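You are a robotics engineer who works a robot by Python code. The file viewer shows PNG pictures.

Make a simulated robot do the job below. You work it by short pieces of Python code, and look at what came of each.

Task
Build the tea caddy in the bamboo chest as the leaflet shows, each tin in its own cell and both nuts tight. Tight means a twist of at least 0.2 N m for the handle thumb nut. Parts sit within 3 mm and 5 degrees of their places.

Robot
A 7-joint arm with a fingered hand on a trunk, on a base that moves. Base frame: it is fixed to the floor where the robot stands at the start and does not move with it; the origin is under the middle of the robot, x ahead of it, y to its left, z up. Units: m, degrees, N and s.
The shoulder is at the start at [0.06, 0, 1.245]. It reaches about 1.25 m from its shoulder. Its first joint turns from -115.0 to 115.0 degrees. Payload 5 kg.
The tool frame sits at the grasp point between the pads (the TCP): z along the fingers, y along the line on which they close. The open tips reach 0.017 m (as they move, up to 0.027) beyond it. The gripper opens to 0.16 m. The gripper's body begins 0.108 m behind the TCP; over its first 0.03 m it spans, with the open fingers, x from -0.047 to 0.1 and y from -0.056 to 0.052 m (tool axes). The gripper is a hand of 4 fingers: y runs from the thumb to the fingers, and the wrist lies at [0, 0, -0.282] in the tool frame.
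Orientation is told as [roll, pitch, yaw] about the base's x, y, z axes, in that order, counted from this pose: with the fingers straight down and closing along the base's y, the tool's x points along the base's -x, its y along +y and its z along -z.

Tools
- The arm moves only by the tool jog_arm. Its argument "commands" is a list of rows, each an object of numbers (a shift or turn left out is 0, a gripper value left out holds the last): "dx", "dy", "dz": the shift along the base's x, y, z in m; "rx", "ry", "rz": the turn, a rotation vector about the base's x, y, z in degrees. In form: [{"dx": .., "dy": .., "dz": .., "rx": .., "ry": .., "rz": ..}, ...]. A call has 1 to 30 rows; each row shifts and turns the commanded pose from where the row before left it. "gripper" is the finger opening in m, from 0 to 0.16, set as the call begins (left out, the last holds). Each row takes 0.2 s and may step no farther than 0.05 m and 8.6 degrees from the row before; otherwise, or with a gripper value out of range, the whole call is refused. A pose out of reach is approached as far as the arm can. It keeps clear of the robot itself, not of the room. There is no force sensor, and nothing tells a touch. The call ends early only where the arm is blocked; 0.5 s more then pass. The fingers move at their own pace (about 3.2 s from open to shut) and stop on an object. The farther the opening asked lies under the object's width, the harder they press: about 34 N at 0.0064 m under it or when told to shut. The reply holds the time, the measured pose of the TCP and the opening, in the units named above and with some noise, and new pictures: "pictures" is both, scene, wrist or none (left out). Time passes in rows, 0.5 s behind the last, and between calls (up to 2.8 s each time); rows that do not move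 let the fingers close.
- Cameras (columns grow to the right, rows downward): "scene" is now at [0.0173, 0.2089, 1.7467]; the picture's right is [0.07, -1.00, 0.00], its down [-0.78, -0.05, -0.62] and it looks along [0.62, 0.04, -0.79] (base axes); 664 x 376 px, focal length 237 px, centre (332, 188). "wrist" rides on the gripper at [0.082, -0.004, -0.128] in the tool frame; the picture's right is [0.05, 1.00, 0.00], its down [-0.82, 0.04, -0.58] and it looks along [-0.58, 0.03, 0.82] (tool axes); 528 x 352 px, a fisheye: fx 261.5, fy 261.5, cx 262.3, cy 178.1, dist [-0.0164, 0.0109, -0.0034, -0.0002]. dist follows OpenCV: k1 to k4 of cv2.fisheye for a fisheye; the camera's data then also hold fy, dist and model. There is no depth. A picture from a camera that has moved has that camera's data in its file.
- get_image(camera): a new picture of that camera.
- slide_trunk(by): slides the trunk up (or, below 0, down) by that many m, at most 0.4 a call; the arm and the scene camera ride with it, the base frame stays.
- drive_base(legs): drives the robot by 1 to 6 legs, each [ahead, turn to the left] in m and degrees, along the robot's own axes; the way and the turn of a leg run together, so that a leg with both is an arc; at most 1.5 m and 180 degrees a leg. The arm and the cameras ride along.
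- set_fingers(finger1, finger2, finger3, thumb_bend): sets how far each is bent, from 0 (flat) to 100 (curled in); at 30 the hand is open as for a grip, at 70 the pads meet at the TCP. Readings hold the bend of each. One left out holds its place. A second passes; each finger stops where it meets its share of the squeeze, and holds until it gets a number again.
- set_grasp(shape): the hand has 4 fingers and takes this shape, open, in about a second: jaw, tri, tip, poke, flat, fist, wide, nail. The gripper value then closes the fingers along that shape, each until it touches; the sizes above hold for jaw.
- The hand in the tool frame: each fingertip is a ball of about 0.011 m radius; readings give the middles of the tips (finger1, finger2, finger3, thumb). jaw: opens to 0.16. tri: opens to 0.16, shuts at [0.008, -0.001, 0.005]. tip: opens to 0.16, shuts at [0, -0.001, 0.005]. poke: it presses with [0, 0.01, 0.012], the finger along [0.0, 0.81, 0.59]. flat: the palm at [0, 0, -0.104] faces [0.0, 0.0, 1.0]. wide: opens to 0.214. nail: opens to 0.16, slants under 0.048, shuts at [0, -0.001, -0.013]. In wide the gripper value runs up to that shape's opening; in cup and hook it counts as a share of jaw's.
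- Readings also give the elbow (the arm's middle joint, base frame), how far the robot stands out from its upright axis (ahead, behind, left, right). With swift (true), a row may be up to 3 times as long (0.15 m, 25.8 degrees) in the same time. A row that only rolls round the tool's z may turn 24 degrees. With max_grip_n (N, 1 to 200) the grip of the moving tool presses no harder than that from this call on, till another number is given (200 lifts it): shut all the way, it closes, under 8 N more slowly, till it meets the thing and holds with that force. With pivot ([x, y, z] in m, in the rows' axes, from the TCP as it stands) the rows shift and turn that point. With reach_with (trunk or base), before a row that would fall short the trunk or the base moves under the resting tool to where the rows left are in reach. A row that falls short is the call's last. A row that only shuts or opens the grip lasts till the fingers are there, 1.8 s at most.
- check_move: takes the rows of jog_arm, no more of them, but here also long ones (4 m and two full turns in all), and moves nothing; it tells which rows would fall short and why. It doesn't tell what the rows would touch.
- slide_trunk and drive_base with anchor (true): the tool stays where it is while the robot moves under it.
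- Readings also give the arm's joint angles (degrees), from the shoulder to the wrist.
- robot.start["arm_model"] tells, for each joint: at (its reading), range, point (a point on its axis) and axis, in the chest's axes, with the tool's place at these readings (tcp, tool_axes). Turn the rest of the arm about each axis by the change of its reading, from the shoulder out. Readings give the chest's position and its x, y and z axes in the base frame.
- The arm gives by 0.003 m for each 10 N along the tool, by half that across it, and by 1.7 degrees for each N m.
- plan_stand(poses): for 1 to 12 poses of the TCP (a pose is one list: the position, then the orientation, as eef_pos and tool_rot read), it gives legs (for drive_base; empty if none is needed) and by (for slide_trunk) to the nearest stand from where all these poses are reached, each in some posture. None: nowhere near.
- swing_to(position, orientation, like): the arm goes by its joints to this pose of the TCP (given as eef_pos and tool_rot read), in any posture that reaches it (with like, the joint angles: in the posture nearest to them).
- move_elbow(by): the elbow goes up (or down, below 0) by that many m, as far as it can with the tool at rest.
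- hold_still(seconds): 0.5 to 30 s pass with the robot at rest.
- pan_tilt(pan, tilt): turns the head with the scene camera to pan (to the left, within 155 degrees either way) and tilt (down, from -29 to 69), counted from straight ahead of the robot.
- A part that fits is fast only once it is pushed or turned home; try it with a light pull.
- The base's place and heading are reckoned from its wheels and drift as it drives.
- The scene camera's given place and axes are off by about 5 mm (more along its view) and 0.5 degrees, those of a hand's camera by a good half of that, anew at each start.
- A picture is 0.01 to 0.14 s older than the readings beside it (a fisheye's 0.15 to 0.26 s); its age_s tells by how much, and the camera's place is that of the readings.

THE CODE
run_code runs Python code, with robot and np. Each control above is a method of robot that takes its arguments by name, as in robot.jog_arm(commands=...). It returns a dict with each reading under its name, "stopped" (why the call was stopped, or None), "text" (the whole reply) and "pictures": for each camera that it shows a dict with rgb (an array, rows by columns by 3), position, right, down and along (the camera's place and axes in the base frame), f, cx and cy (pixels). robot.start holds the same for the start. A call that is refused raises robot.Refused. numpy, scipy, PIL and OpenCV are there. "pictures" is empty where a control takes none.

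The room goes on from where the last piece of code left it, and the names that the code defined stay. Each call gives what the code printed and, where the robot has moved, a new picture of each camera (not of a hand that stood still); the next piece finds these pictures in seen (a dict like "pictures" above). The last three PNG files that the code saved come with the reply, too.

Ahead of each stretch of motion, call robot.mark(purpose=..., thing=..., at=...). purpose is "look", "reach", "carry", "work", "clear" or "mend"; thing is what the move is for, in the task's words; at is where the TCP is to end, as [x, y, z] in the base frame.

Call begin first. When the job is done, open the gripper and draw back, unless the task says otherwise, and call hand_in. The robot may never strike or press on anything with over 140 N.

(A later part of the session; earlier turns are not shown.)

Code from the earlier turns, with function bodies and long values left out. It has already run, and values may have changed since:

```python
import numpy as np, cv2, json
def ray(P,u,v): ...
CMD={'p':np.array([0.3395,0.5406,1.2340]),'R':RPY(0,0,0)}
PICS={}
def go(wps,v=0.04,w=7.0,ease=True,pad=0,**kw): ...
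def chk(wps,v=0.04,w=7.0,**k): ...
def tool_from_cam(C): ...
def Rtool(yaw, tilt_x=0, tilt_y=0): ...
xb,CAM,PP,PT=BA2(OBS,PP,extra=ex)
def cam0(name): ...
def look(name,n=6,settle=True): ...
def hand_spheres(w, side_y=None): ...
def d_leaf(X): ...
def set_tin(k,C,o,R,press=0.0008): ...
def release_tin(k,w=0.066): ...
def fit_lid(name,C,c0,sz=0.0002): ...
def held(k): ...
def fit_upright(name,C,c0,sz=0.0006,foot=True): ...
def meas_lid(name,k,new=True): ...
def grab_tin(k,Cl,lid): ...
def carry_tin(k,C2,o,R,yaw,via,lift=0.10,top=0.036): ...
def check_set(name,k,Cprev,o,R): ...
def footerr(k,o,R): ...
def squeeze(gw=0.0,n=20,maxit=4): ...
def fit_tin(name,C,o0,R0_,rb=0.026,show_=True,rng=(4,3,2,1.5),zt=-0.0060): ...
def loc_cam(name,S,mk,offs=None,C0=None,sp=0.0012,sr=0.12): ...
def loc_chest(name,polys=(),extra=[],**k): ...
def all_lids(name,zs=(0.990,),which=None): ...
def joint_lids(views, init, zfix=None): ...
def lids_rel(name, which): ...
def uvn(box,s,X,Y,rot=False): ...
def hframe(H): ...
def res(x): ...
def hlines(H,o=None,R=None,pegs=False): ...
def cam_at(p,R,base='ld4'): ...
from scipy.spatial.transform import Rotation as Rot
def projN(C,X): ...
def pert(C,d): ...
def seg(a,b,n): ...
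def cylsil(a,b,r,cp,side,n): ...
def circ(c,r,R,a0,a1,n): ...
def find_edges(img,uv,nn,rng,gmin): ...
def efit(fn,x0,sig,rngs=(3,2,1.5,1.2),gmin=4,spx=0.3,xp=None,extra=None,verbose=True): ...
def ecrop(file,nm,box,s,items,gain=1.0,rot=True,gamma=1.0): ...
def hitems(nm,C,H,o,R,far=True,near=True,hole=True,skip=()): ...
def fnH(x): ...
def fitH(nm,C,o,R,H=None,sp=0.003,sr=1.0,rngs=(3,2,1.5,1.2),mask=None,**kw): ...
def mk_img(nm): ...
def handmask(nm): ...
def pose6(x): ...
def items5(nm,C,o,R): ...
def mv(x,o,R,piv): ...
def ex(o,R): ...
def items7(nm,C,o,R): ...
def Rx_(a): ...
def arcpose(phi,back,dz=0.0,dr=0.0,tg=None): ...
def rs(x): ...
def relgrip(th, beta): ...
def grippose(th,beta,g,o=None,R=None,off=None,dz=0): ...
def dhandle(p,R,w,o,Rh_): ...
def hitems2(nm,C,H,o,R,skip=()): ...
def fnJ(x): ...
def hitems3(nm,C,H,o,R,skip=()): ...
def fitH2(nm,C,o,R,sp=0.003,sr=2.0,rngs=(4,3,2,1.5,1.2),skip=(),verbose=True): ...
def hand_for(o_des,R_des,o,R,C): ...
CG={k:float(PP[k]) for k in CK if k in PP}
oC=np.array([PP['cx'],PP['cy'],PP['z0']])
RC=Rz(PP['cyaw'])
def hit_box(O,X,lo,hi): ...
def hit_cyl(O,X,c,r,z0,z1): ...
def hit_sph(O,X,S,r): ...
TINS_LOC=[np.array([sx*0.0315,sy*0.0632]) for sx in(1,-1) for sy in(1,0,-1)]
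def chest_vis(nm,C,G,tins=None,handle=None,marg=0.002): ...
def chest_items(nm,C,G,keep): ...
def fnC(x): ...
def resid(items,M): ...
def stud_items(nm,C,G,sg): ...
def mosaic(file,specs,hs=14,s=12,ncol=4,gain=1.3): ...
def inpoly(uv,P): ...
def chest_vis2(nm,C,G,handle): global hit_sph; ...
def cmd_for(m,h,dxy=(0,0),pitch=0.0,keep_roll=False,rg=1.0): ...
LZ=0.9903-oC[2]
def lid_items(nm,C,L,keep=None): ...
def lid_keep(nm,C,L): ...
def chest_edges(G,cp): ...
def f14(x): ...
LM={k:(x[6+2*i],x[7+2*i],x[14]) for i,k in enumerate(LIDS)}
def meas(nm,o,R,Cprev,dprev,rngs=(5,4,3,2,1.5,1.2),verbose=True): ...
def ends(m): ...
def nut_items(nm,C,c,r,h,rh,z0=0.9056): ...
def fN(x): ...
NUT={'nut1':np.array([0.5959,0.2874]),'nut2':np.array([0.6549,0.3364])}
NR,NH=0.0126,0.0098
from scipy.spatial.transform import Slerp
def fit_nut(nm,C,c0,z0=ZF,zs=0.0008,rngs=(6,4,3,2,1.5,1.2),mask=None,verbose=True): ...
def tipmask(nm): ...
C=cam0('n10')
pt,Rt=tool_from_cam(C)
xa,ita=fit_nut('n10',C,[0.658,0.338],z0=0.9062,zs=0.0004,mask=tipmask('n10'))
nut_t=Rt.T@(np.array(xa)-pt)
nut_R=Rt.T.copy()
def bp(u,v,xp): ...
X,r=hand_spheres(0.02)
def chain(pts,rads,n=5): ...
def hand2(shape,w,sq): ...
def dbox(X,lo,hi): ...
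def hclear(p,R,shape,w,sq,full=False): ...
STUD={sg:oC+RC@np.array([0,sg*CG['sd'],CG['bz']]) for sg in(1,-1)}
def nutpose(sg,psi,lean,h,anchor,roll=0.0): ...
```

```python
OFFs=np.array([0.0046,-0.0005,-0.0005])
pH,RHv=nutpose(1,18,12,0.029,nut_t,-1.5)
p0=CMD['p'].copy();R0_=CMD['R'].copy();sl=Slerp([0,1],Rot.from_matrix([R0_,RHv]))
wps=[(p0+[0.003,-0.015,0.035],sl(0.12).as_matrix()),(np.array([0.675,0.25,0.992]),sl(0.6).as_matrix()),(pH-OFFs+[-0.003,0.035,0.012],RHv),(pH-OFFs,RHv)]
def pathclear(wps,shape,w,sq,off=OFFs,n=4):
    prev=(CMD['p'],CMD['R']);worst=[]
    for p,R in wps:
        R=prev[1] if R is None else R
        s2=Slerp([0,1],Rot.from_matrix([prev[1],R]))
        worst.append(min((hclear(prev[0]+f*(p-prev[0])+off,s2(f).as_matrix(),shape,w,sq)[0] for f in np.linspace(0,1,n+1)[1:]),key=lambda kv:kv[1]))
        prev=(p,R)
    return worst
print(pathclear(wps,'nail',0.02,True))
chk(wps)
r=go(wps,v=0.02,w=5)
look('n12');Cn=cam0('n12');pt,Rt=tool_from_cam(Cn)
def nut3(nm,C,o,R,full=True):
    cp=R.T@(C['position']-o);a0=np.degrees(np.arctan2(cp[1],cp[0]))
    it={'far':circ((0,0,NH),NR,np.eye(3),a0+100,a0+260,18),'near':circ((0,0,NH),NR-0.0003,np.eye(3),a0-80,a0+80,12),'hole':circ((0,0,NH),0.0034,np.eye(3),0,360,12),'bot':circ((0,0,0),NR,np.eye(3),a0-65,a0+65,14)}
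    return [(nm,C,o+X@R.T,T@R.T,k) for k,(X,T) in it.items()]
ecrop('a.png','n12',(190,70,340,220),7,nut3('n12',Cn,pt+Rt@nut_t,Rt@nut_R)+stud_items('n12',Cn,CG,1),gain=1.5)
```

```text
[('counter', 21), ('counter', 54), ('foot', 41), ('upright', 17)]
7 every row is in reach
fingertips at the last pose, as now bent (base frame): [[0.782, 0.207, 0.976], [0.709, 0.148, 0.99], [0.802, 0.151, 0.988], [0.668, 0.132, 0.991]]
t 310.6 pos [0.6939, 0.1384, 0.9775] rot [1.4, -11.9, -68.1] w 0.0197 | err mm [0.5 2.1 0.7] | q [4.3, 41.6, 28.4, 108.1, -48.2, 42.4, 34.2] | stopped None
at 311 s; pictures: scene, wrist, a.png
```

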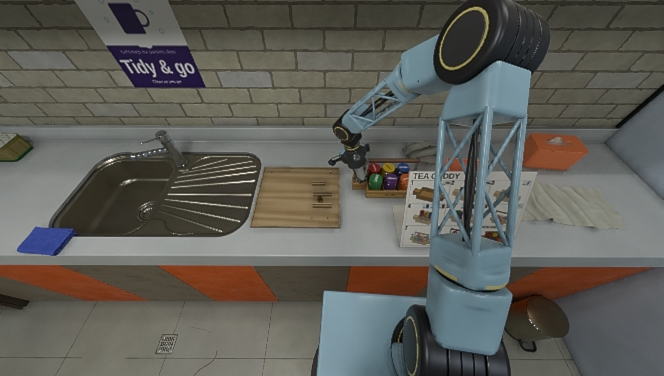

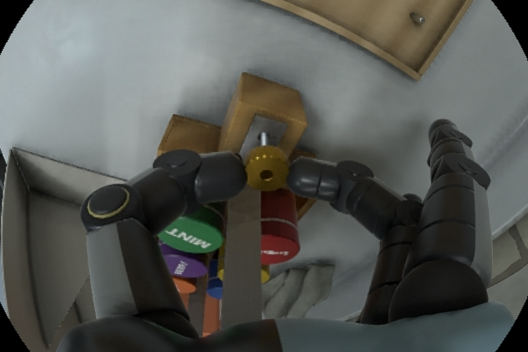

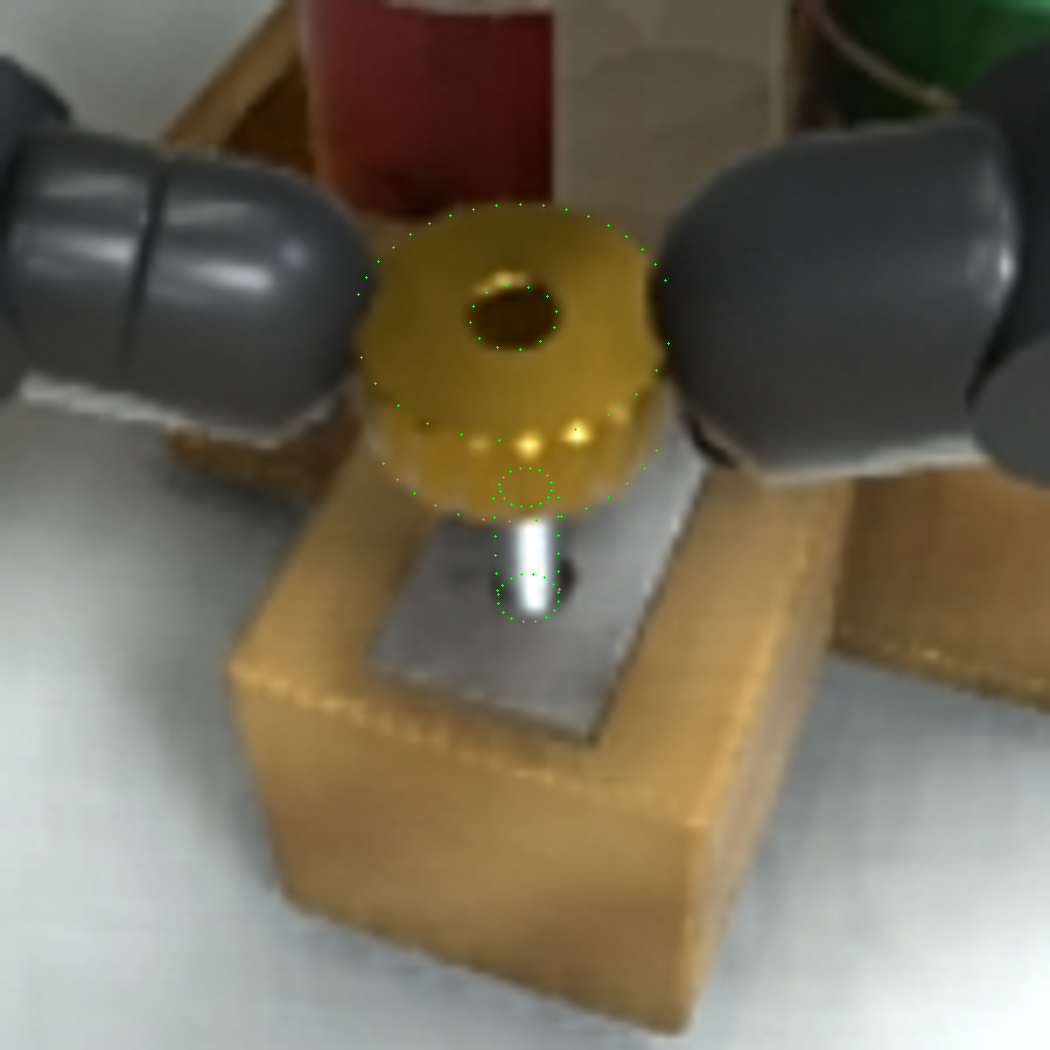

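```python
def block_items(nm,C,sg,keep=None):
    G=CG;a,b,bl,bw,bz,H=[G[k] for k in('a','b','bl','bw','bz','H')];cp=RC.T@(C['position']-oC);E={}
    E['te']=seg((-bw+0.002,sg*bl,bz),(bw-0.002,sg*bl,bz),14)
    if sg*cp[1]>bl+0.005: E['be']=seg((-bw+0.002,sg*bl,0),(bw-0.002,sg*bl,0),14)
    for sx,k in((1,'+'),(-1,'-')):
        facing=sx*cp[0]>bw
        E['t'+k]=seg((sx*bw,sg*(a+0.004),bz),(sx*bw,sg*(bl-0.002),bz),14)
        if sg*cp[1]>bl+0.005 or facing: E['v'+k]=seg((sx*bw,sg*bl,0.003),(sx*bw,sg*bl,bz-0.003),12)
        if facing: E['b'+k]=seg((sx*bw,sg*(a+0.004),0),(sx*bw,sg*(bl-0.002),0),12)
        if sg*cp[1]>a+0.01:
            E['wb'+k]=seg((sx*(bw+0.004),sg*a,0),(sx*(b-0.002),sg*a,0),12)
            E['wv'+k]=seg((sx*b,sg*a,0.003),(sx*b,sg*a,H-0.003),10)
        E['r'+k]=seg((sx*b,sg*0.03,H),(sx*b,sg*(a-0.003),H),14) if sx*cp[0]<b else seg((sx*b,sg*0.03,0),(sx*b,sg*(a-0.003),0),14)
    return [(nm,C,oC+(X if keep is None else X[keep[k]])@RC.T,(T if keep is None else T[keep[k]])@RC.T,k) for k,(X,T) in E.items() if keep is None or (k in keep and keep[k].sum()>=2)]
def block_keep(nm,C,sg,shape,nutc=None):
    pt,Rt=tool_from_cam(C);rd=PICS[nm]['reading'];tips=np.array(rd['fingertips']);w=tips[1,1]-tips[3,1]-0.024
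    S,r=hand2(shape,w,False);S=S+[0,(tips[1,1]+tips[3,1])/2+0.0015,0];k=S[:,2]>-0.1;S=(pt+S[k]@Rt.T-oC)@RC;r=r[k]+0.002
    if nutc is not None: S=np.vstack([S,RC.T@(nutc-oC)]);r=np.r_[r,0.016]
    cp=RC.T@(C['position']-oC);keep={};G=CG
    for _,_,Xw,T,k in block_items(nm,C,sg):
        X=(Xw-oC)@RC;h=hit_sph(cp,X,S,r);m=0.0005
        h|=hit_box(cp,X,(-G['bw']+m,-G['bl']+m,0),(G['bw']-m,G['bl']-m,G['bz']-m))|hit_box(cp,X,(-G['b']+m,-G['a']+m,0),(G['b']-m,G['a']-m,G['H']-m))
        for c in TINS_LOC: h|=hit_cyl(cp,X,c,0.029,0.046,0.0895)
        ys=sorted([sg*0.099,sg*0.105]);h|=hit_box(cp,X,(-0.013,ys[0],0.046),(0.013,ys[1],0.174))|hit_box(cp,X,(-0.011,-0.1,0.153),(0.011,0.1,0.173))
        uv=projN(C,Xw);h|=(uv[:,1]>312)|(uv[:,1]<3);keep[k]=~h
    return keep
def loc_block(nm,sg,shape,d0=np.zeros(6),nutc=None,rngs=(5,4,3,2,1.5,1.2),verbose=True,sp=0.002):
    C=cam0(nm);kp=block_keep(nm,pert(C,d0),sg,shape,nutc)
    f=lambda x:block_items(nm,pert(C,x),sg,kp)
    x,sd,M=efit(f,d0,[sp]*3+[0.2]*3,rngs=rngs,verbose=verbose)
    if verbose: print('cam corr',np.round(x*[1e3,1e3,1e3,1,1,1],2),'sd',np.round(sd[:3]*1e3,2))
    return pert(C,x),x,f(x)
def nut_off(nm,Cc,sg):
    pt,Rt=tool_from_cam(Cc);o=pt+Rt@nut_t;R=Rt@nut_R
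    print('nut base - stud base (chest frame) mm',np.round(RC.T@(o-STUD[sg])*1000,2),'axis',np.round(RC.T@R[:,2],3))
    return o,R
Cc,dB,it=loc_block('n12',1,'nail',nutc=pt+Rt@(nut_t+0.005*nut_R[:,2]))
o,R=nut_off('n12',Cc,1)
ecrop('a.png','n12',(150,60,330,220),6,it+nut3('n12',Cc,o,R)+stud_items('n12',Cc,CG,1),gain=1.5)
```

```text
n12/te 11/14 -0.35~0.84 | n12/be 14/14 0.08~0.15 | n12/t+ 7/7 -0.08~0.40 | n12/v+ 12/12 0.03~0.11 | n12/wb+ 7/7 -0.25~0.42 | n12/r+ 5/5 -0.23~0.08 | n12/t- 9/10 -0.27~0.43 | n12/v- 10/12 -0.37~0.62 | n12/b- 12/12 0.45~0.28 | n12/wb- 12/12 -0.34~0.16 | n12/wv- 10/10 0.39~0.11 | n12/r- 2/2 0.13~0.23
cam corr [ 1.95  0.44 -1.9  -0.59  0.14 -0.45] sd [0.28 0.25 0.26]
nut base - stud base (chest frame) mm [ 0.44  1.35 28.88] axis [-0.013  0.081  0.997]
at 311 s; pictures: a.png
```

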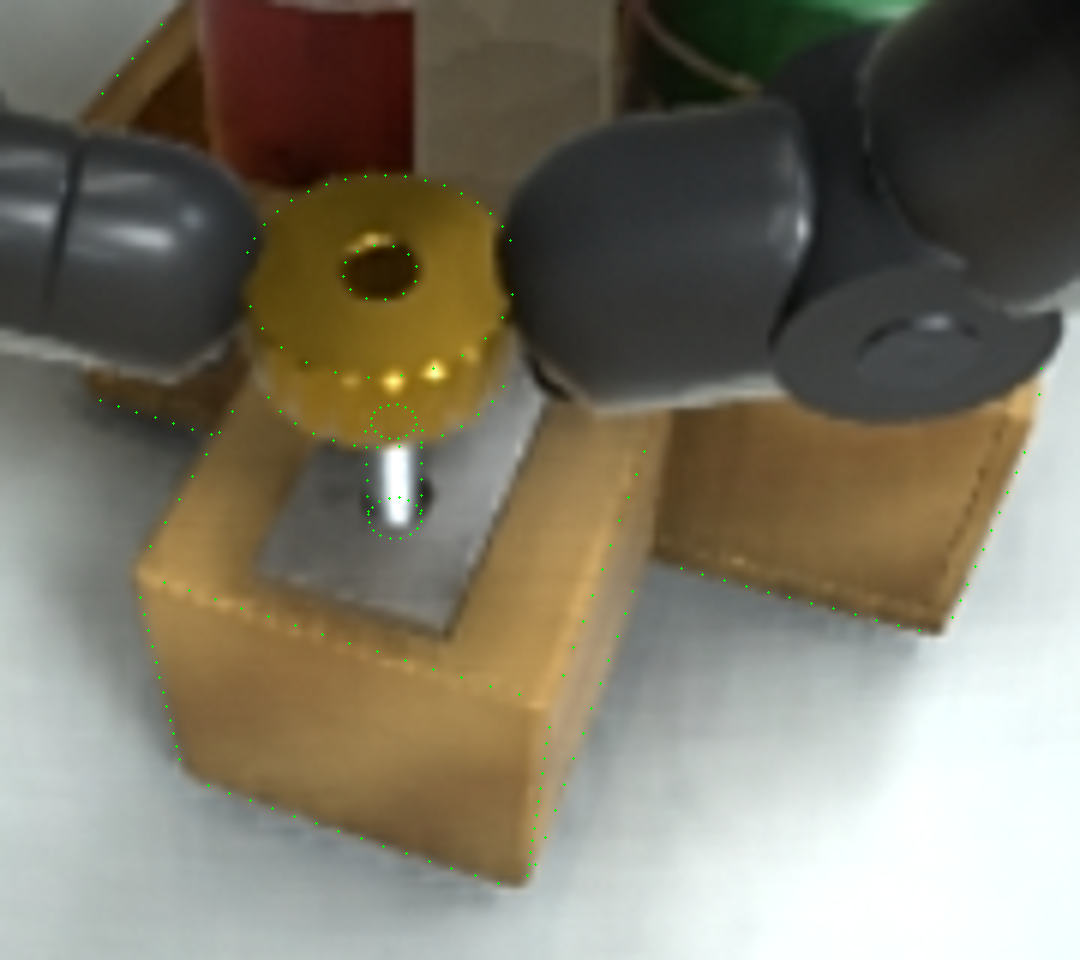

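```python
def move_nut(o,sg,h,dxy=(0,0),v=0.003,Q=None):
    d=STUD[sg]+RC@np.array([dxy[0],dxy[1],h])-o
    return go([(CMD['p']+d,None)],v=v)
r=move_nut(o,1,0.0185)
look('n13');Cn=cam0('n13');pt,Rt=tool_from_cam(Cn)
Cc,dB,it=loc_block('n13',1,'nail',d0=dB*0.7,nutc=pt+Rt@(nut_t+0.005*nut_R[:,2]))
o,R=nut_off('n13',Cc,1);nut_off('n13',Cn,1)
ecrop('a.png','n13',(150,60,330,220),6,it+nut3('n13',Cc,o,R)+stud_items('n13',Cc,CG,1),gain=1.5)
```

```text
t 312.5 pos [0.6929, 0.1377, 0.9673] rot [1.4, -12.0, -68.1] w 0.0197 | err mm [-0.2  2.7  0.8] | q [3.8, 42.4, 27.6, 108.1, -48.9, 41.6, 34.9] | stopped None
n13/te 10/14 -0.01~0.42 | n13/be 14/14 0.01~0.17 | n13/t+ 6/6 -0.75~0.52 | n13/v+ 12/12 -0.02~0.16 | n13/r+ 6/6 -0.16~0.06 | n13/t- 6/8 0.22~0.20 | n13/v- 10/12 -0.10~1.15 | n13/b- 12/12 0.54~0.22 | n13/wb- 12/12 -0.27~0.23 | n13/wv- 10/10 0.43~0.14
cam corr [ 1.79  2.46 -2.57 -0.89  0.22 -0.53] sd [0.26 0.25 0.26]
nut base - stud base (chest frame) mm [ 0.32  0.29 18.27] axis [-0.01   0.085  0.996]
nut base - stud base (chest frame) mm [-0.2  -0.04 19.54] axis [-0.015  0.07   0.997]
at 313 s; pictures: scene, wrist, a.png
```

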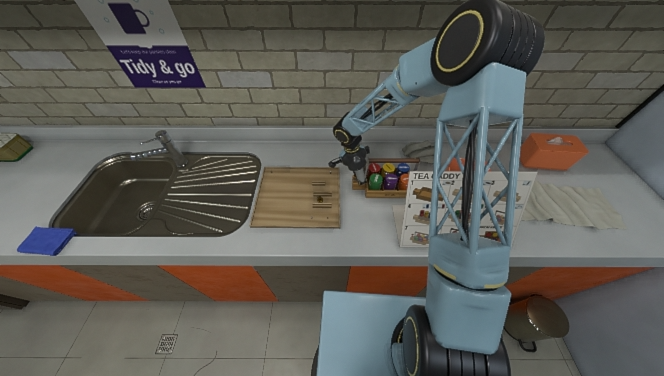

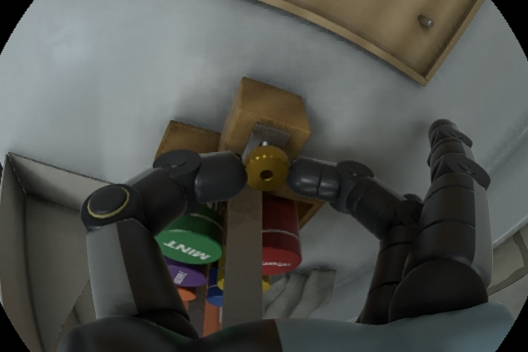

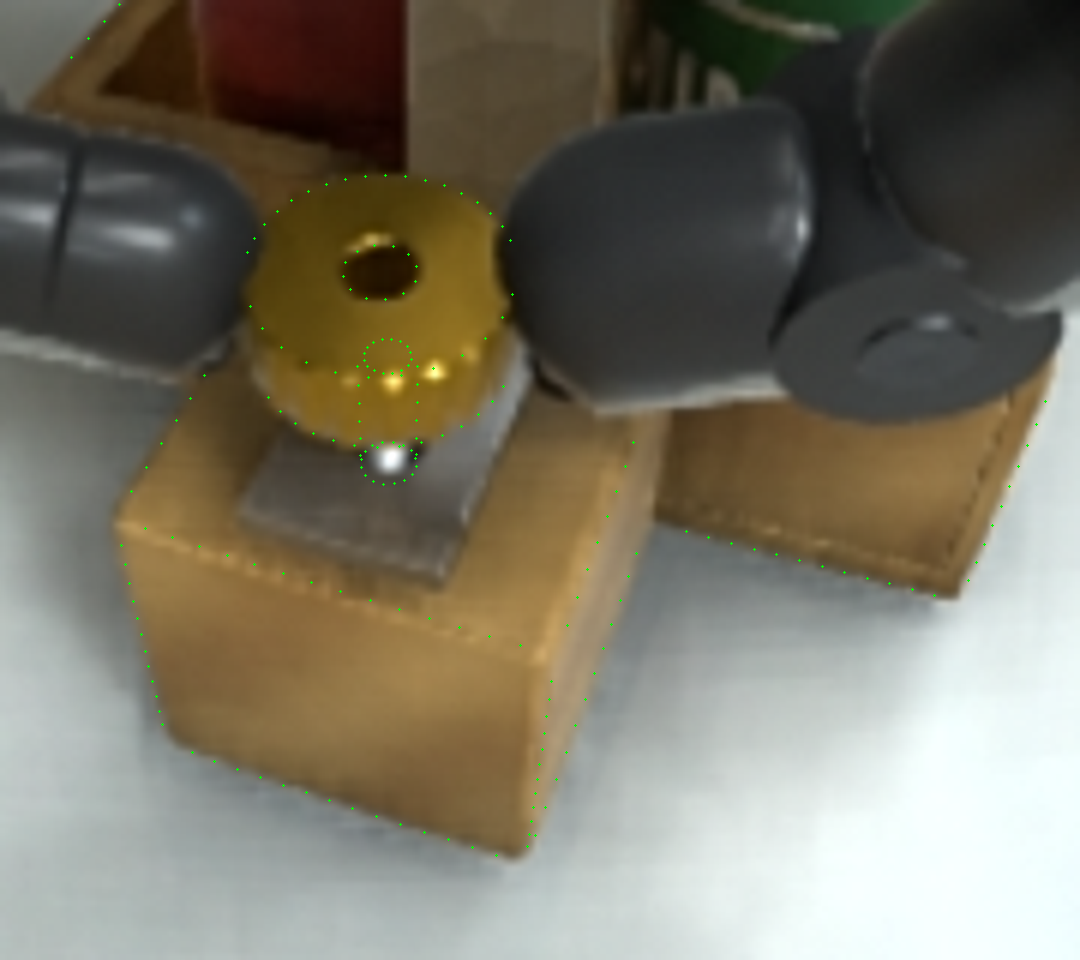

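```python
def fit_nut_free(nm,C,o,R,sp=0.0015,sr=4.0,mask=None,rngs=(3,2,1.5,1.2),verbose=False):
    m=mask or tipmask(nm);piv=(0,0,NH)
    keep=[~m(projN(C,X)) for _,_,X,_,_ in nut3(nm,C,o,R)]
    ray_=(o-C['position']);ray_/=np.linalg.norm(ray_)
    f=lambda x:[(a,b,X[k],T[k],l) for (a,b,X,T,l),k in zip(nut3(nm,C,*mv(x,o,R,piv)),keep) if k.any() and l!='near']
    x,sd,M=efit(f,np.zeros(6),[sp]*3+[sr,sr,1e-3],rngs=rngs,verbose=verbose,extra=lambda x:[x[:3]@ray_/0.0002])
    return (*mv(x,o,R,piv),x,f(x))
def nut_state(nm,sg,shape,d0,crop='a.png'):
    Cn=cam0(nm);pt,Rt=tool_from_cam(Cn)
    Cc,dB,it=loc_block(nm,sg,shape,d0=d0*0.7,nutc=pt+Rt@(nut_t+0.005*nut_R[:,2]),verbose=False)
    o,R=nut_off(nm,Cc,sg)
    o2,R2,x,itn=fit_nut_free(nm,Cc,o,R)
    print('  refit: nut',np.round(RC.T@(o2-STUD[sg])*1000,2),'axis',np.round(RC.T@R2[:,2],3),'shift in hand',np.round(x[:3]*1000,2),np.round(x[3:5],1),PICS[nm]['reading']['fingertips'][1::2])
    ecrop(crop,nm,(195,100,335,210),7,it+itn+stud_items(nm,Cc,CG,sg),gain=1.5)
    return Cc,dB,o2,R2
_=nut_state('n13',1,'nail',dB)
r=go([(CMD['p']+RC@np.array([-0.0002,-0.0002,-0.0045]),None)],v=0.001)
look('n14')
Cc,dB,o,R=nut_state('n14',1,'nail',dB)
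```

```text
nut base - stud base (chest frame) mm [ 0.36  0.32 18.26] axis [-0.01   0.086  0.996]
  refit: nut [ 0.61  0.22 18.22] axis [-0.046  0.105  0.993] shift in hand [-0.12  0.07 -0.06] [-1.  -2.2] [[0.0006, 0.019, -0.0115], [-0.0011, -0.0254, -0.0136]]
t 314.5 pos [0.6933, 0.1393, 0.9641] rot [1.4, -12.0, -68.1] w 0.0193 | err mm [0.4 4.5 2.1] | q [3.5, 42.6, 27.3, 108.2, -49.1, 41.3, 35.2] | stopped None
nut base - stud base (chest frame) mm [-0.14  0.82 15.16] axis [-0.01   0.085  0.996]
  refit: nut [ 0.27 -0.5  15.51] axis [-0.118  0.214  0.97 ] shift in hand [-0.65 -0.09  0.09] [-7.1 -6.8] [[-0.0001, 0.0184, -0.0121], [-0.0011, -0.0254, -0.0136]]
at 315 s; pictures: scene, wrist, a.png
```

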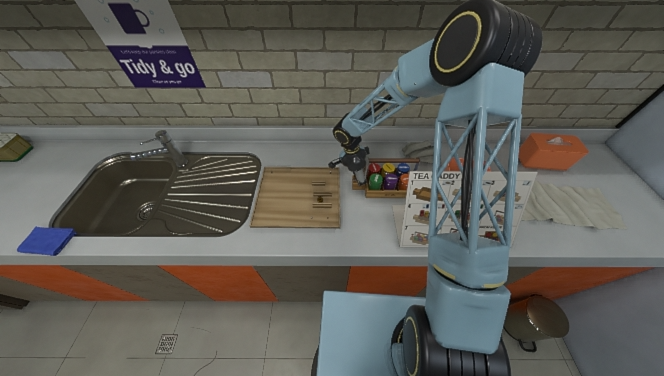

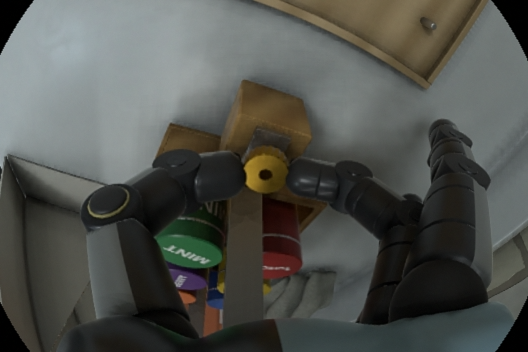

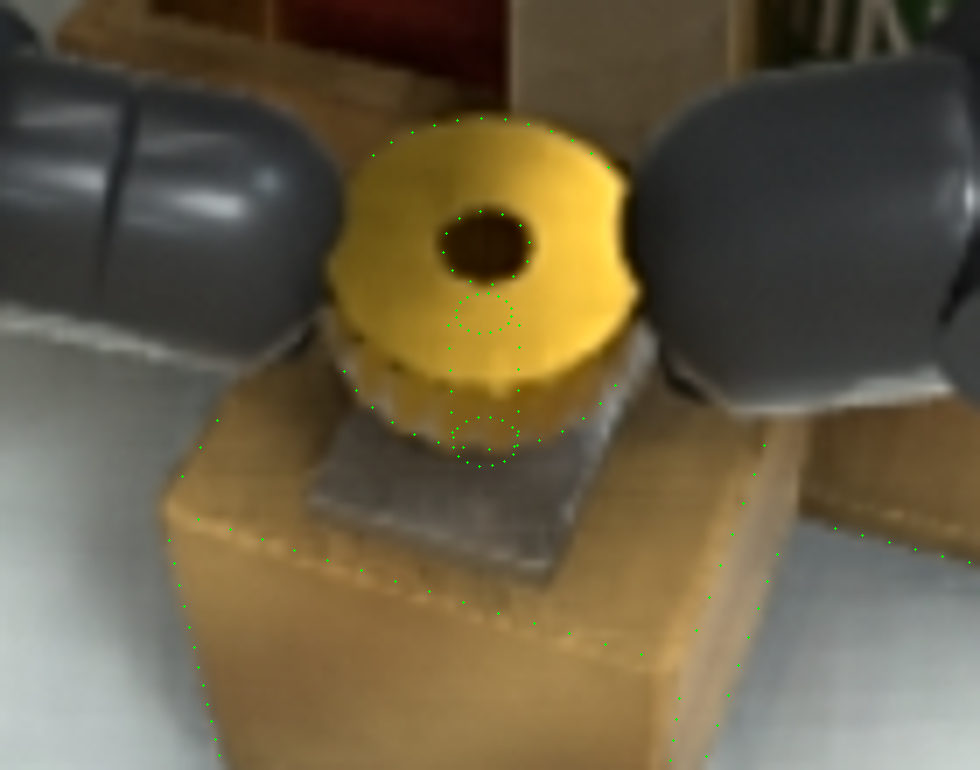

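```python
robot.mark(purpose='work',thing='first thumb nut',at=(CMD['p']+[0,0,-0.003]).tolist())
r=go([(CMD['p']+RC@np.array([0.0008,-0.0021,0.0]),None)],v=0.0007)
look('n15')
Cc,dB,o,R=nut_state('n15',1,'nail',dB)
```

```text
t 316.6 pos [0.6949, 0.1352, 0.963] rot [1.4, -12.0, -68.1] w 0.0196 | err mm [1.1 2.5 1. ] | q [3.8, 42.6, 27.3, 108.1, -49.1, 41.2, 34.9] | stopped None
nut base - stud base (chest frame) mm [ 1.02 -2.11 14.8 ] axis [-0.008  0.086  0.996]
  refit: nut [ 1.29 -2.66 14.87] axis [-0.061  0.153  0.986] shift in hand [-0.26  0.08 -0.03] [-3.7 -3.3] [[-0.0004, 0.019, -0.0121], [-0.0011, -0.0254, -0.0136]]
at 317 s; pictures: scene, wrist, a.png
```

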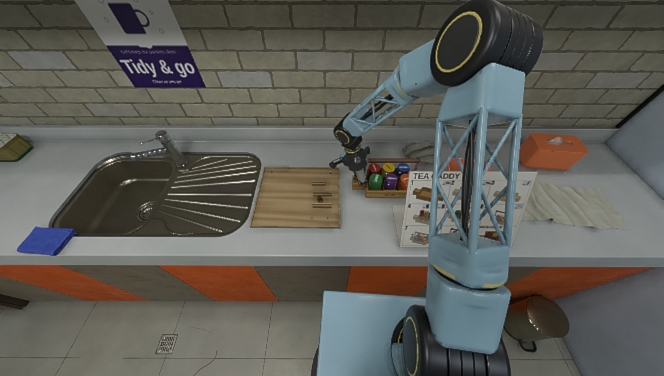

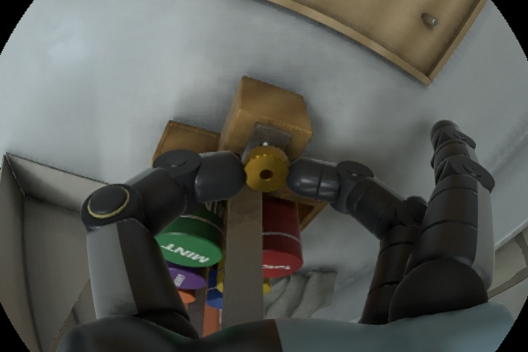

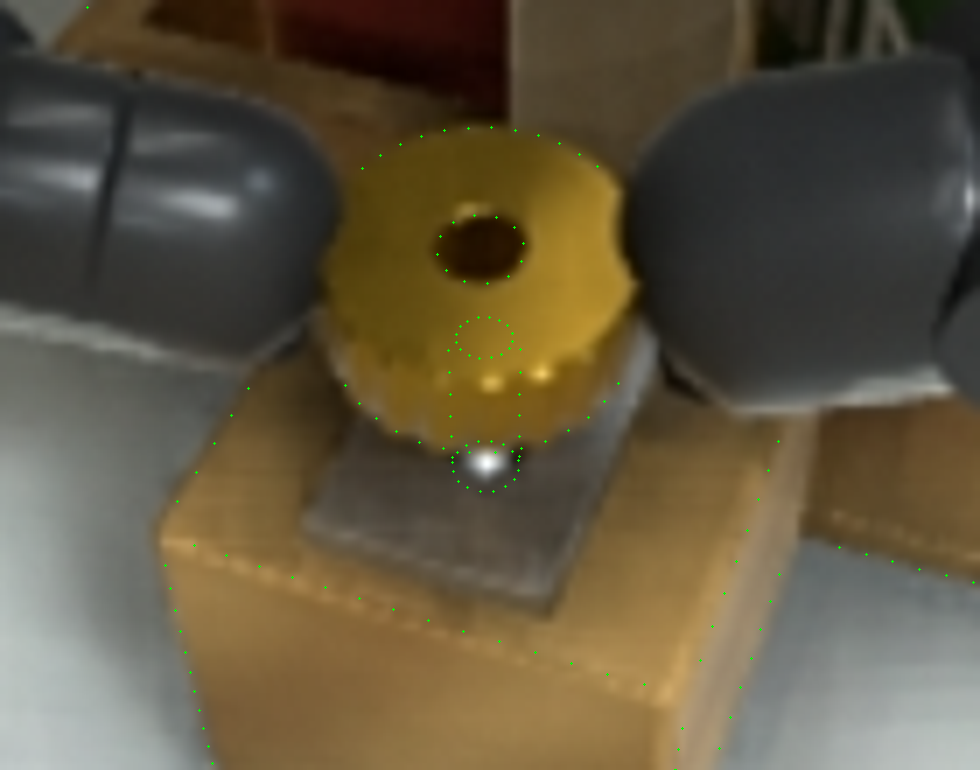

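```python
r=go([(CMD['p']+RC@np.array([0.0,0.0,-0.002]),None)],v=0.0007)
look('n16')
Cc,dB,o,R=nut_state('n16',1,'nail',dB)
```

```text
t 318.0 pos [0.6945, 0.1363, 0.9613] rot [1.4, -12.0, -68.1] w 0.0197 | err mm [0.7 3.6 1.3] | q [3.6, 42.8, 27.1, 108.1, -49.2, 41.0, 35.1] | stopped None
nut base - stud base (chest frame) mm [ 0.75 -1.81 12.59] axis [-0.007  0.082  0.997]
  refit: nut [ 1.19 -2.89 12.75] axis [-0.068  0.215  0.974] shift in hand [-0.17  0.21 -0.06] [-7.5 -4. ] [[-0.0004, 0.019, -0.0121], [-0.0011, -0.0254, -0.0136]]
at 319 s; pictures: scene, wrist, a.png
```

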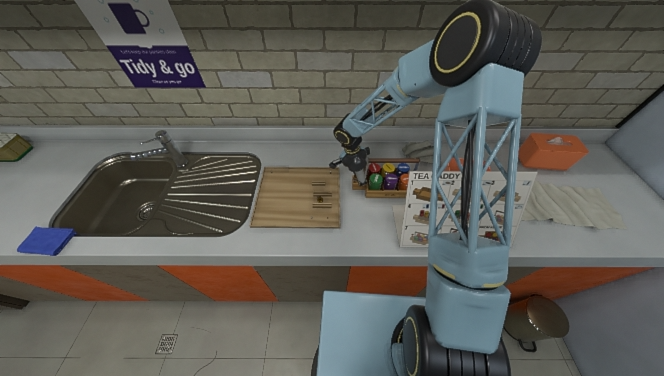

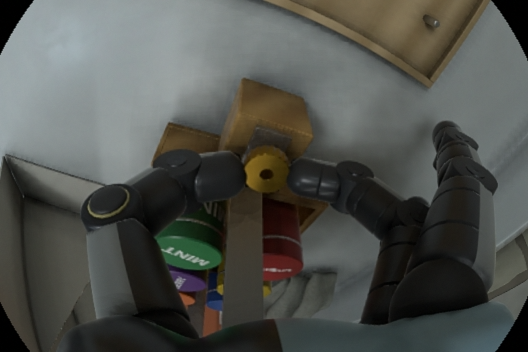

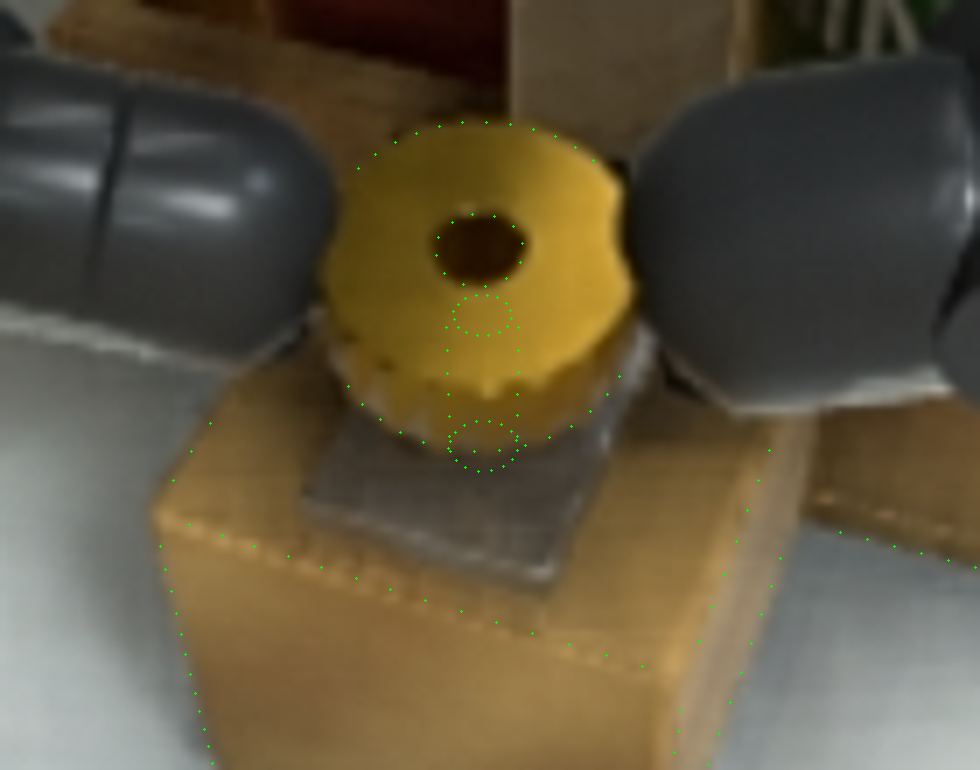

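```python
r=go([(CMD['p']+RC@np.array([0.0004,-0.0018,0.0]),None)],v=0.0007)
look('n17')
Cc,dB,o,R=nut_state('n17',1,'nail',dB)
```

```text
t 319.5 pos [0.6956, 0.1338, 0.9618] rot [1.4, -12.0, -68.1] w 0.0197 | err mm [1.3 2.9 1.8] | q [3.7, 42.8, 27.0, 108.1, -49.3, 40.9, 35.0] | stopped None
nut base - stud base (chest frame) mm [ 1.16 -3.6  12.22] axis [-0.009  0.082  0.997]
  refit: nut [ 1.36 -3.6  12.26] axis [-0.04   0.087  0.995] shift in hand [-0.11  0.04  0.03] [-0.1 -1.8] [[-0.0006, 0.0185, -0.0113], [-0.0011, -0.0254, -0.0136]]
at 320 s; pictures: scene, wrist, a.png
```

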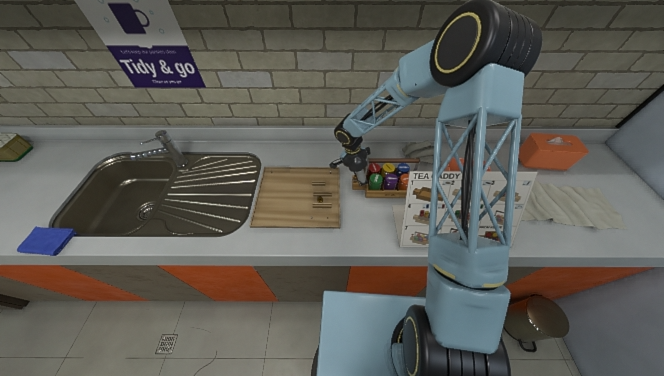

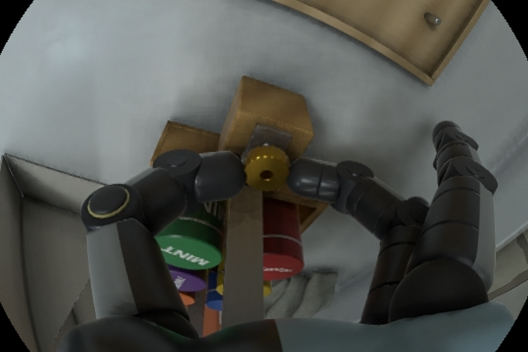

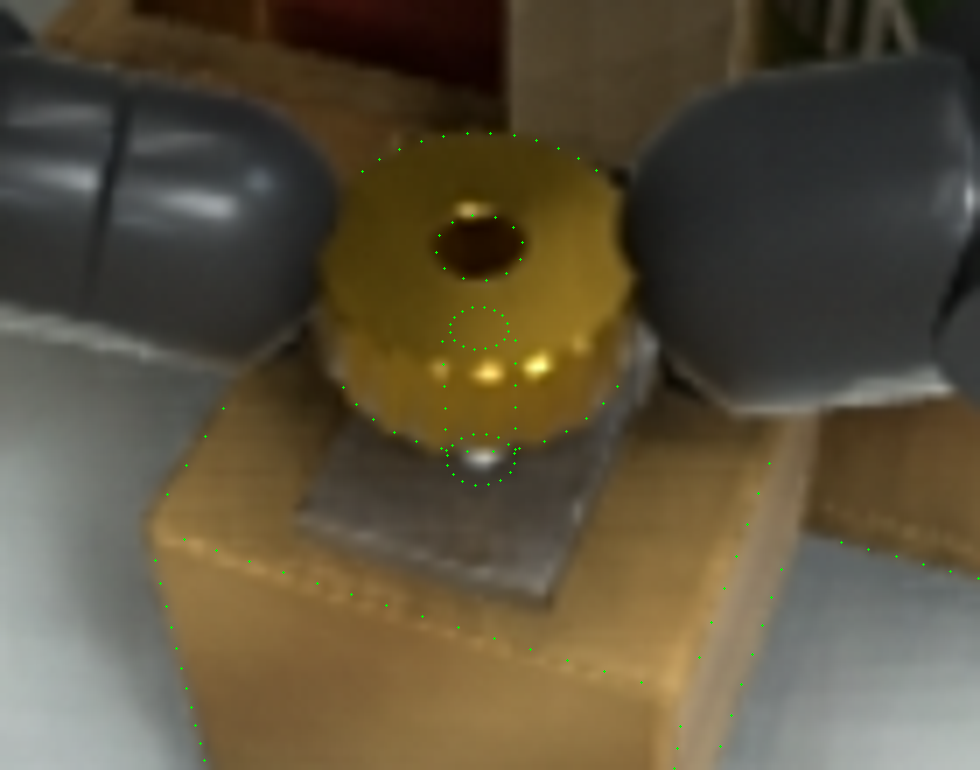

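```python
D0=np.linalg.norm(NUT['nut1']-NUT['nut2'])
for nm in('n7','n8','n9'):
    C=cam0(nm);m=tipmask(nm);pt,Rt=tool_from_cam(C)
    xa,_=fit_nut(nm,C,[0.659,0.3385],z0=0.906,zs=1e-5,mask=m,verbose=False)
    xb,itb=fit_nut(nm,C,[0.599,0.2895],z0=0.906,zs=1e-5,rngs=(8,6,4,3,2,1.5),verbose=False)
    dd=np.linalg.norm(xa[:2]-xb[:2]);hc=C['position'][2]-0.906-NH;k=D0/dd;cp=C['position']
    top=cp+(np.r_[xa[:2],0.906+NH]-cp)*k
    print(nm,round(dd,4),'floor',round(top[2]-NH,4),'base in tool',np.round(Rt.T@(top-[0,0,NH]-pt),4))
LALL=dict(LM);LALL.update(purple=(-0.0308,-0.0015,0.0257),yellow=(0.0312,0.001,0.0257))
def more_items(nm,C,sg):
    it=[]
    for k,(x,y,r) in LALL.items():
        X,T=circ((x,y,LZ),r,np.eye(3),0,360,48);it.append((nm,C,oC+X@RC.T,T@RC.T,k))
    for sx in(1,-1):
        X,T=seg((sx*0.0106,sg*0.1034,0.046+0.02),(sx*0.0106,sg*0.1034,0.046+0.1),16);it.append((nm,C,oC+X@RC.T,T@RC.T,'up%d'%sx))
    return it
nm='n17';Cn=cam0(nm)
ecrop('a.png',nm,(140,60,340,330),4,more_items(nm,Cc,1)+block_items(nm,Cc,1),gain=1.5)
ecrop('b.png',nm,(140,60,340,330),4,more_items(nm,Cn,1)+block_items(nm,Cn,1),gain=1.5)
```

```text
n7 0.0782 floor 0.9087 base in tool [ 0.0053 -0.0003  0.0315]
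n8 0.0776 floor 0.9073 base in tool [ 0.0031 -0.0004  0.0026]
n9 0.0777 floor 0.9074 base in tool [ 0.0023 -0.0007 -0.0015]
at 320 s; pictures: a.png, b.png
```

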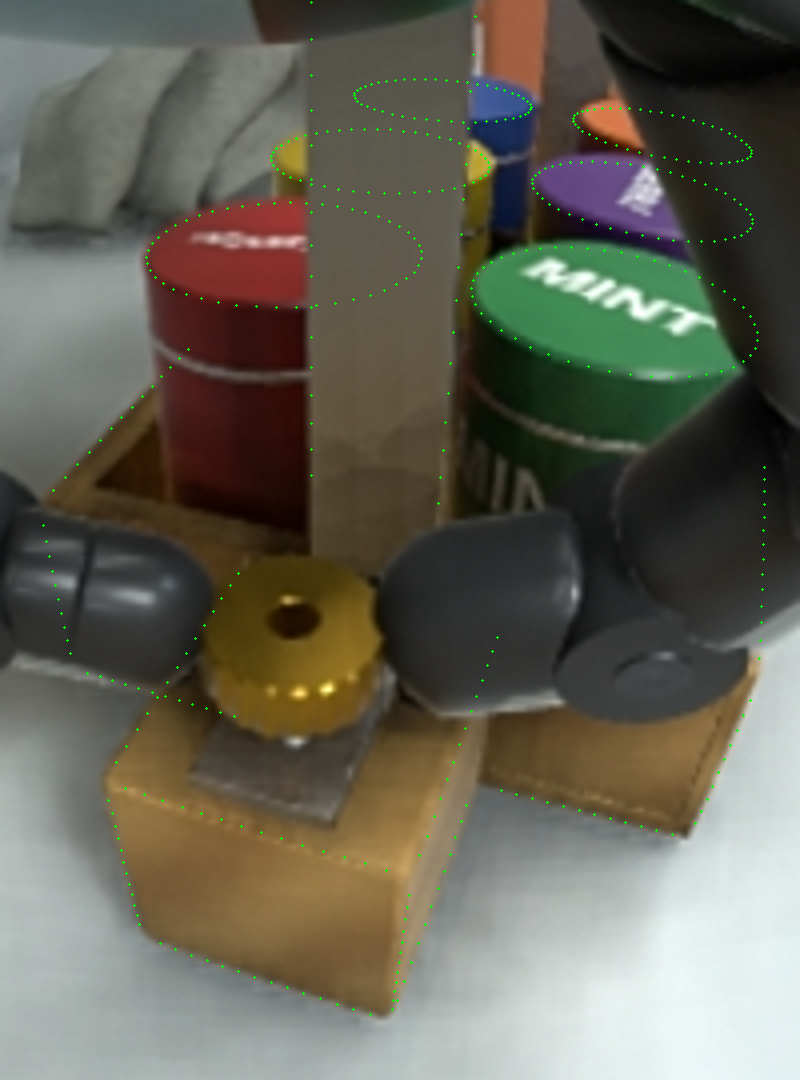

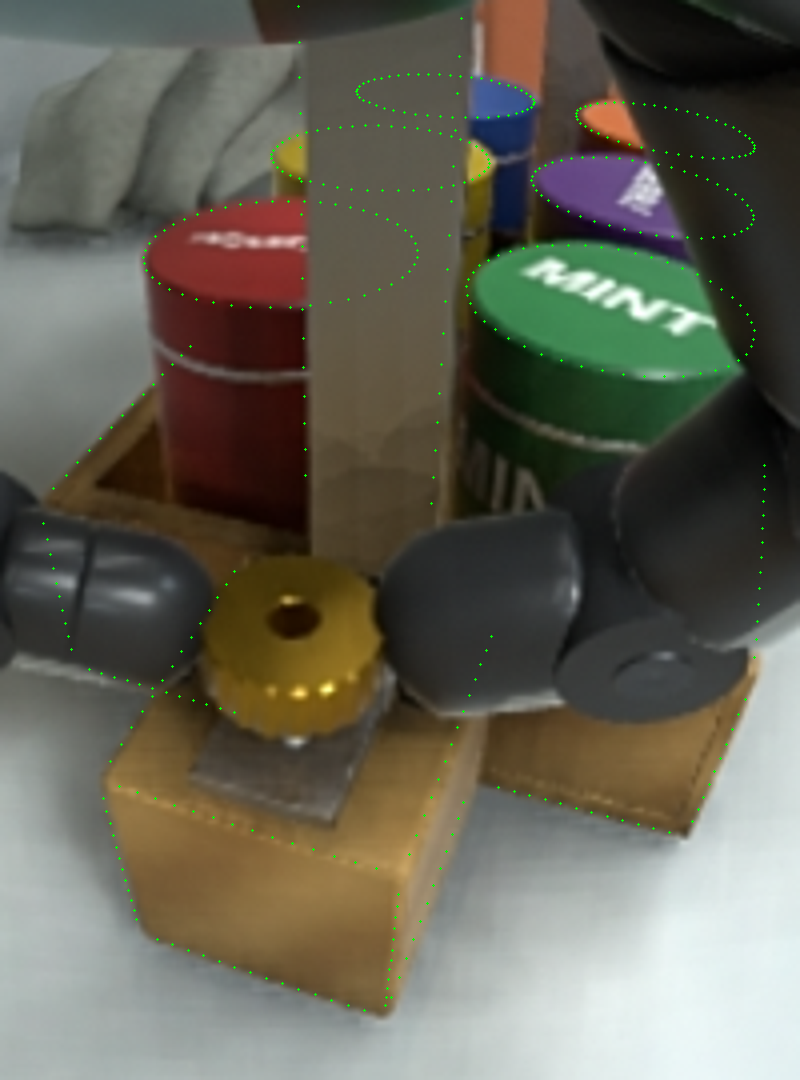

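```python
nut_t=nut_t+0.002*(np.array([0.082,-0.004,-0.128])-nut_t)/np.linalg.norm(np.array([0.082,-0.004,-0.128])-nut_t)
r=go([(CMD['p']+RC@np.array([-0.0004,0.0,-0.0022]),None)],v=0.0007)
look('n18')
Cc,dB,o,R=nut_state('n18',1,'nail',dB)
```

```text
t 321.3 pos [0.6937, 0.1329, 0.9584] rot [1.4, -12.0, -68.1] w 0.0192 | err mm [-0.2  2.   0.6] | q [3.6, 43.0, 26.9, 108.1, -49.4, 40.8, 35.1] | stopped None
nut base - stud base (chest frame) mm [ 0.78 -2.27 11.72] axis [-0.009  0.083  0.996]
  refit: nut [ 0.82 -1.61 11.35] axis [0.012 0.046 0.999] shift in hand [ 0.23  0.31 -0.34] [2.1 1.3] [[-0.0006, 0.0185, -0.0113], [0.0003, -0.024, -0.0136]]
at 322 s; pictures: scene, wrist, a.png
```

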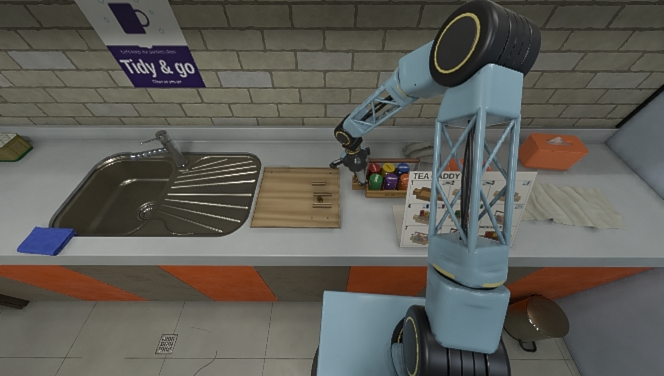

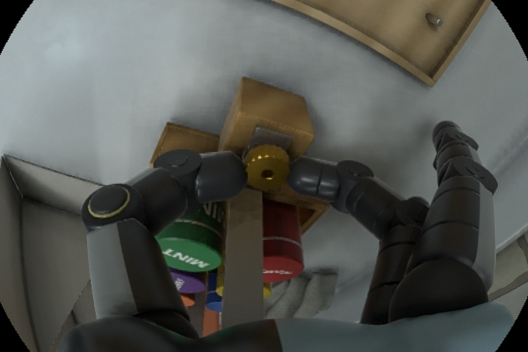

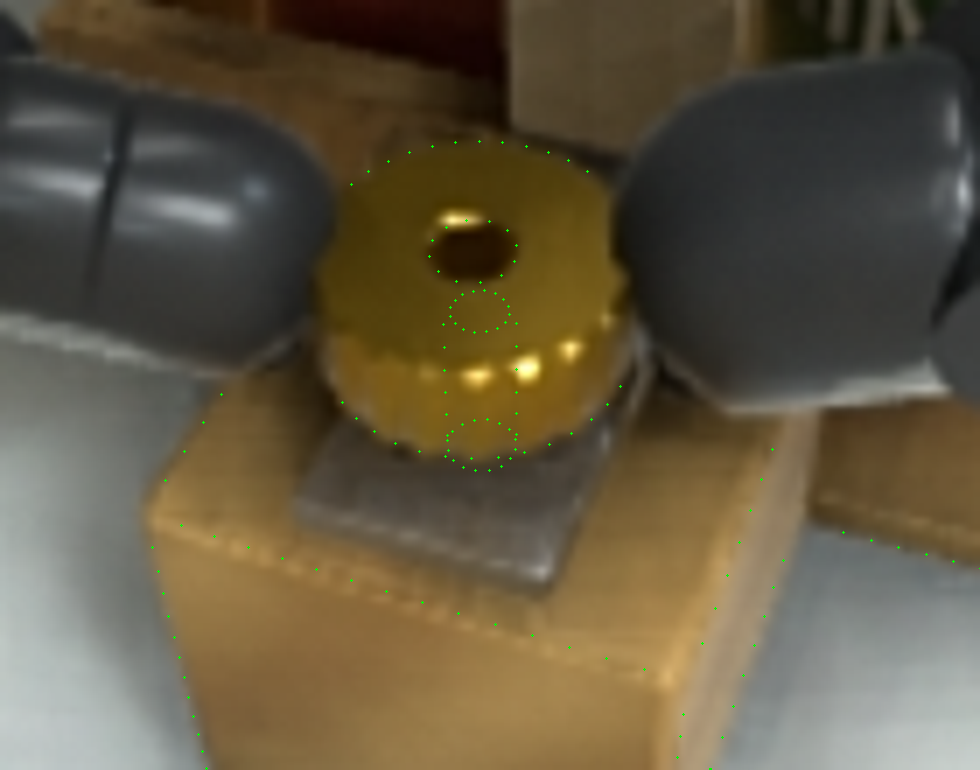

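```python
PINn=np.array([0,-0.0025,-0.0125])
def relean(lean,psi,sg=1,roll=-1.5): return Rtool(-90+PP['cyaw']+psi,roll,-lean*sg)
pin_c=CMD['p']+CMD['R']@PINn
R2=relean(16,18);pin2=pin_c+RC@np.array([-0.0004,0.001,-0.0035])
r=go([(pin2-R2@PINn,R2)],v=0.0008,w=1.0)
look('n19')
nut_R=(R2.T@relean(8,18,roll=-1.5))@nut_R if False else tool_from_cam(cam0('n19'))[1].T@RC
nut_t=PINn+np.array([0.002,0,0])-nut_R[:,2]*0.0112
Cc,dB,o,R=nut_state('n19',1,'nail',dB)
```

```text
t 323.5 pos [0.6954, 0.1341, 0.9559] rot [1.4, -15.9, -68.8] w 0.0194 | err mm [1.6 3.  1.4] | q [0.4, 43.1, 24.6, 108.2, -52.7, 42.0, 39.8] | stopped None
nut base - stud base (chest frame) mm [ 0.27 -0.12  7.69] axis [0.005 0.012 1.   ]
  refit: nut [0.19 1.83 7.25] axis [-0.029 -0.152  0.988] shift in hand [-0.44  0.32 -0.56] [ 9.5 -1.4] [[0.0003, 0.019, -0.0121], [0.0005, -0.024, -0.0153]]
at 324 s; pictures: scene, wrist, a.png
```

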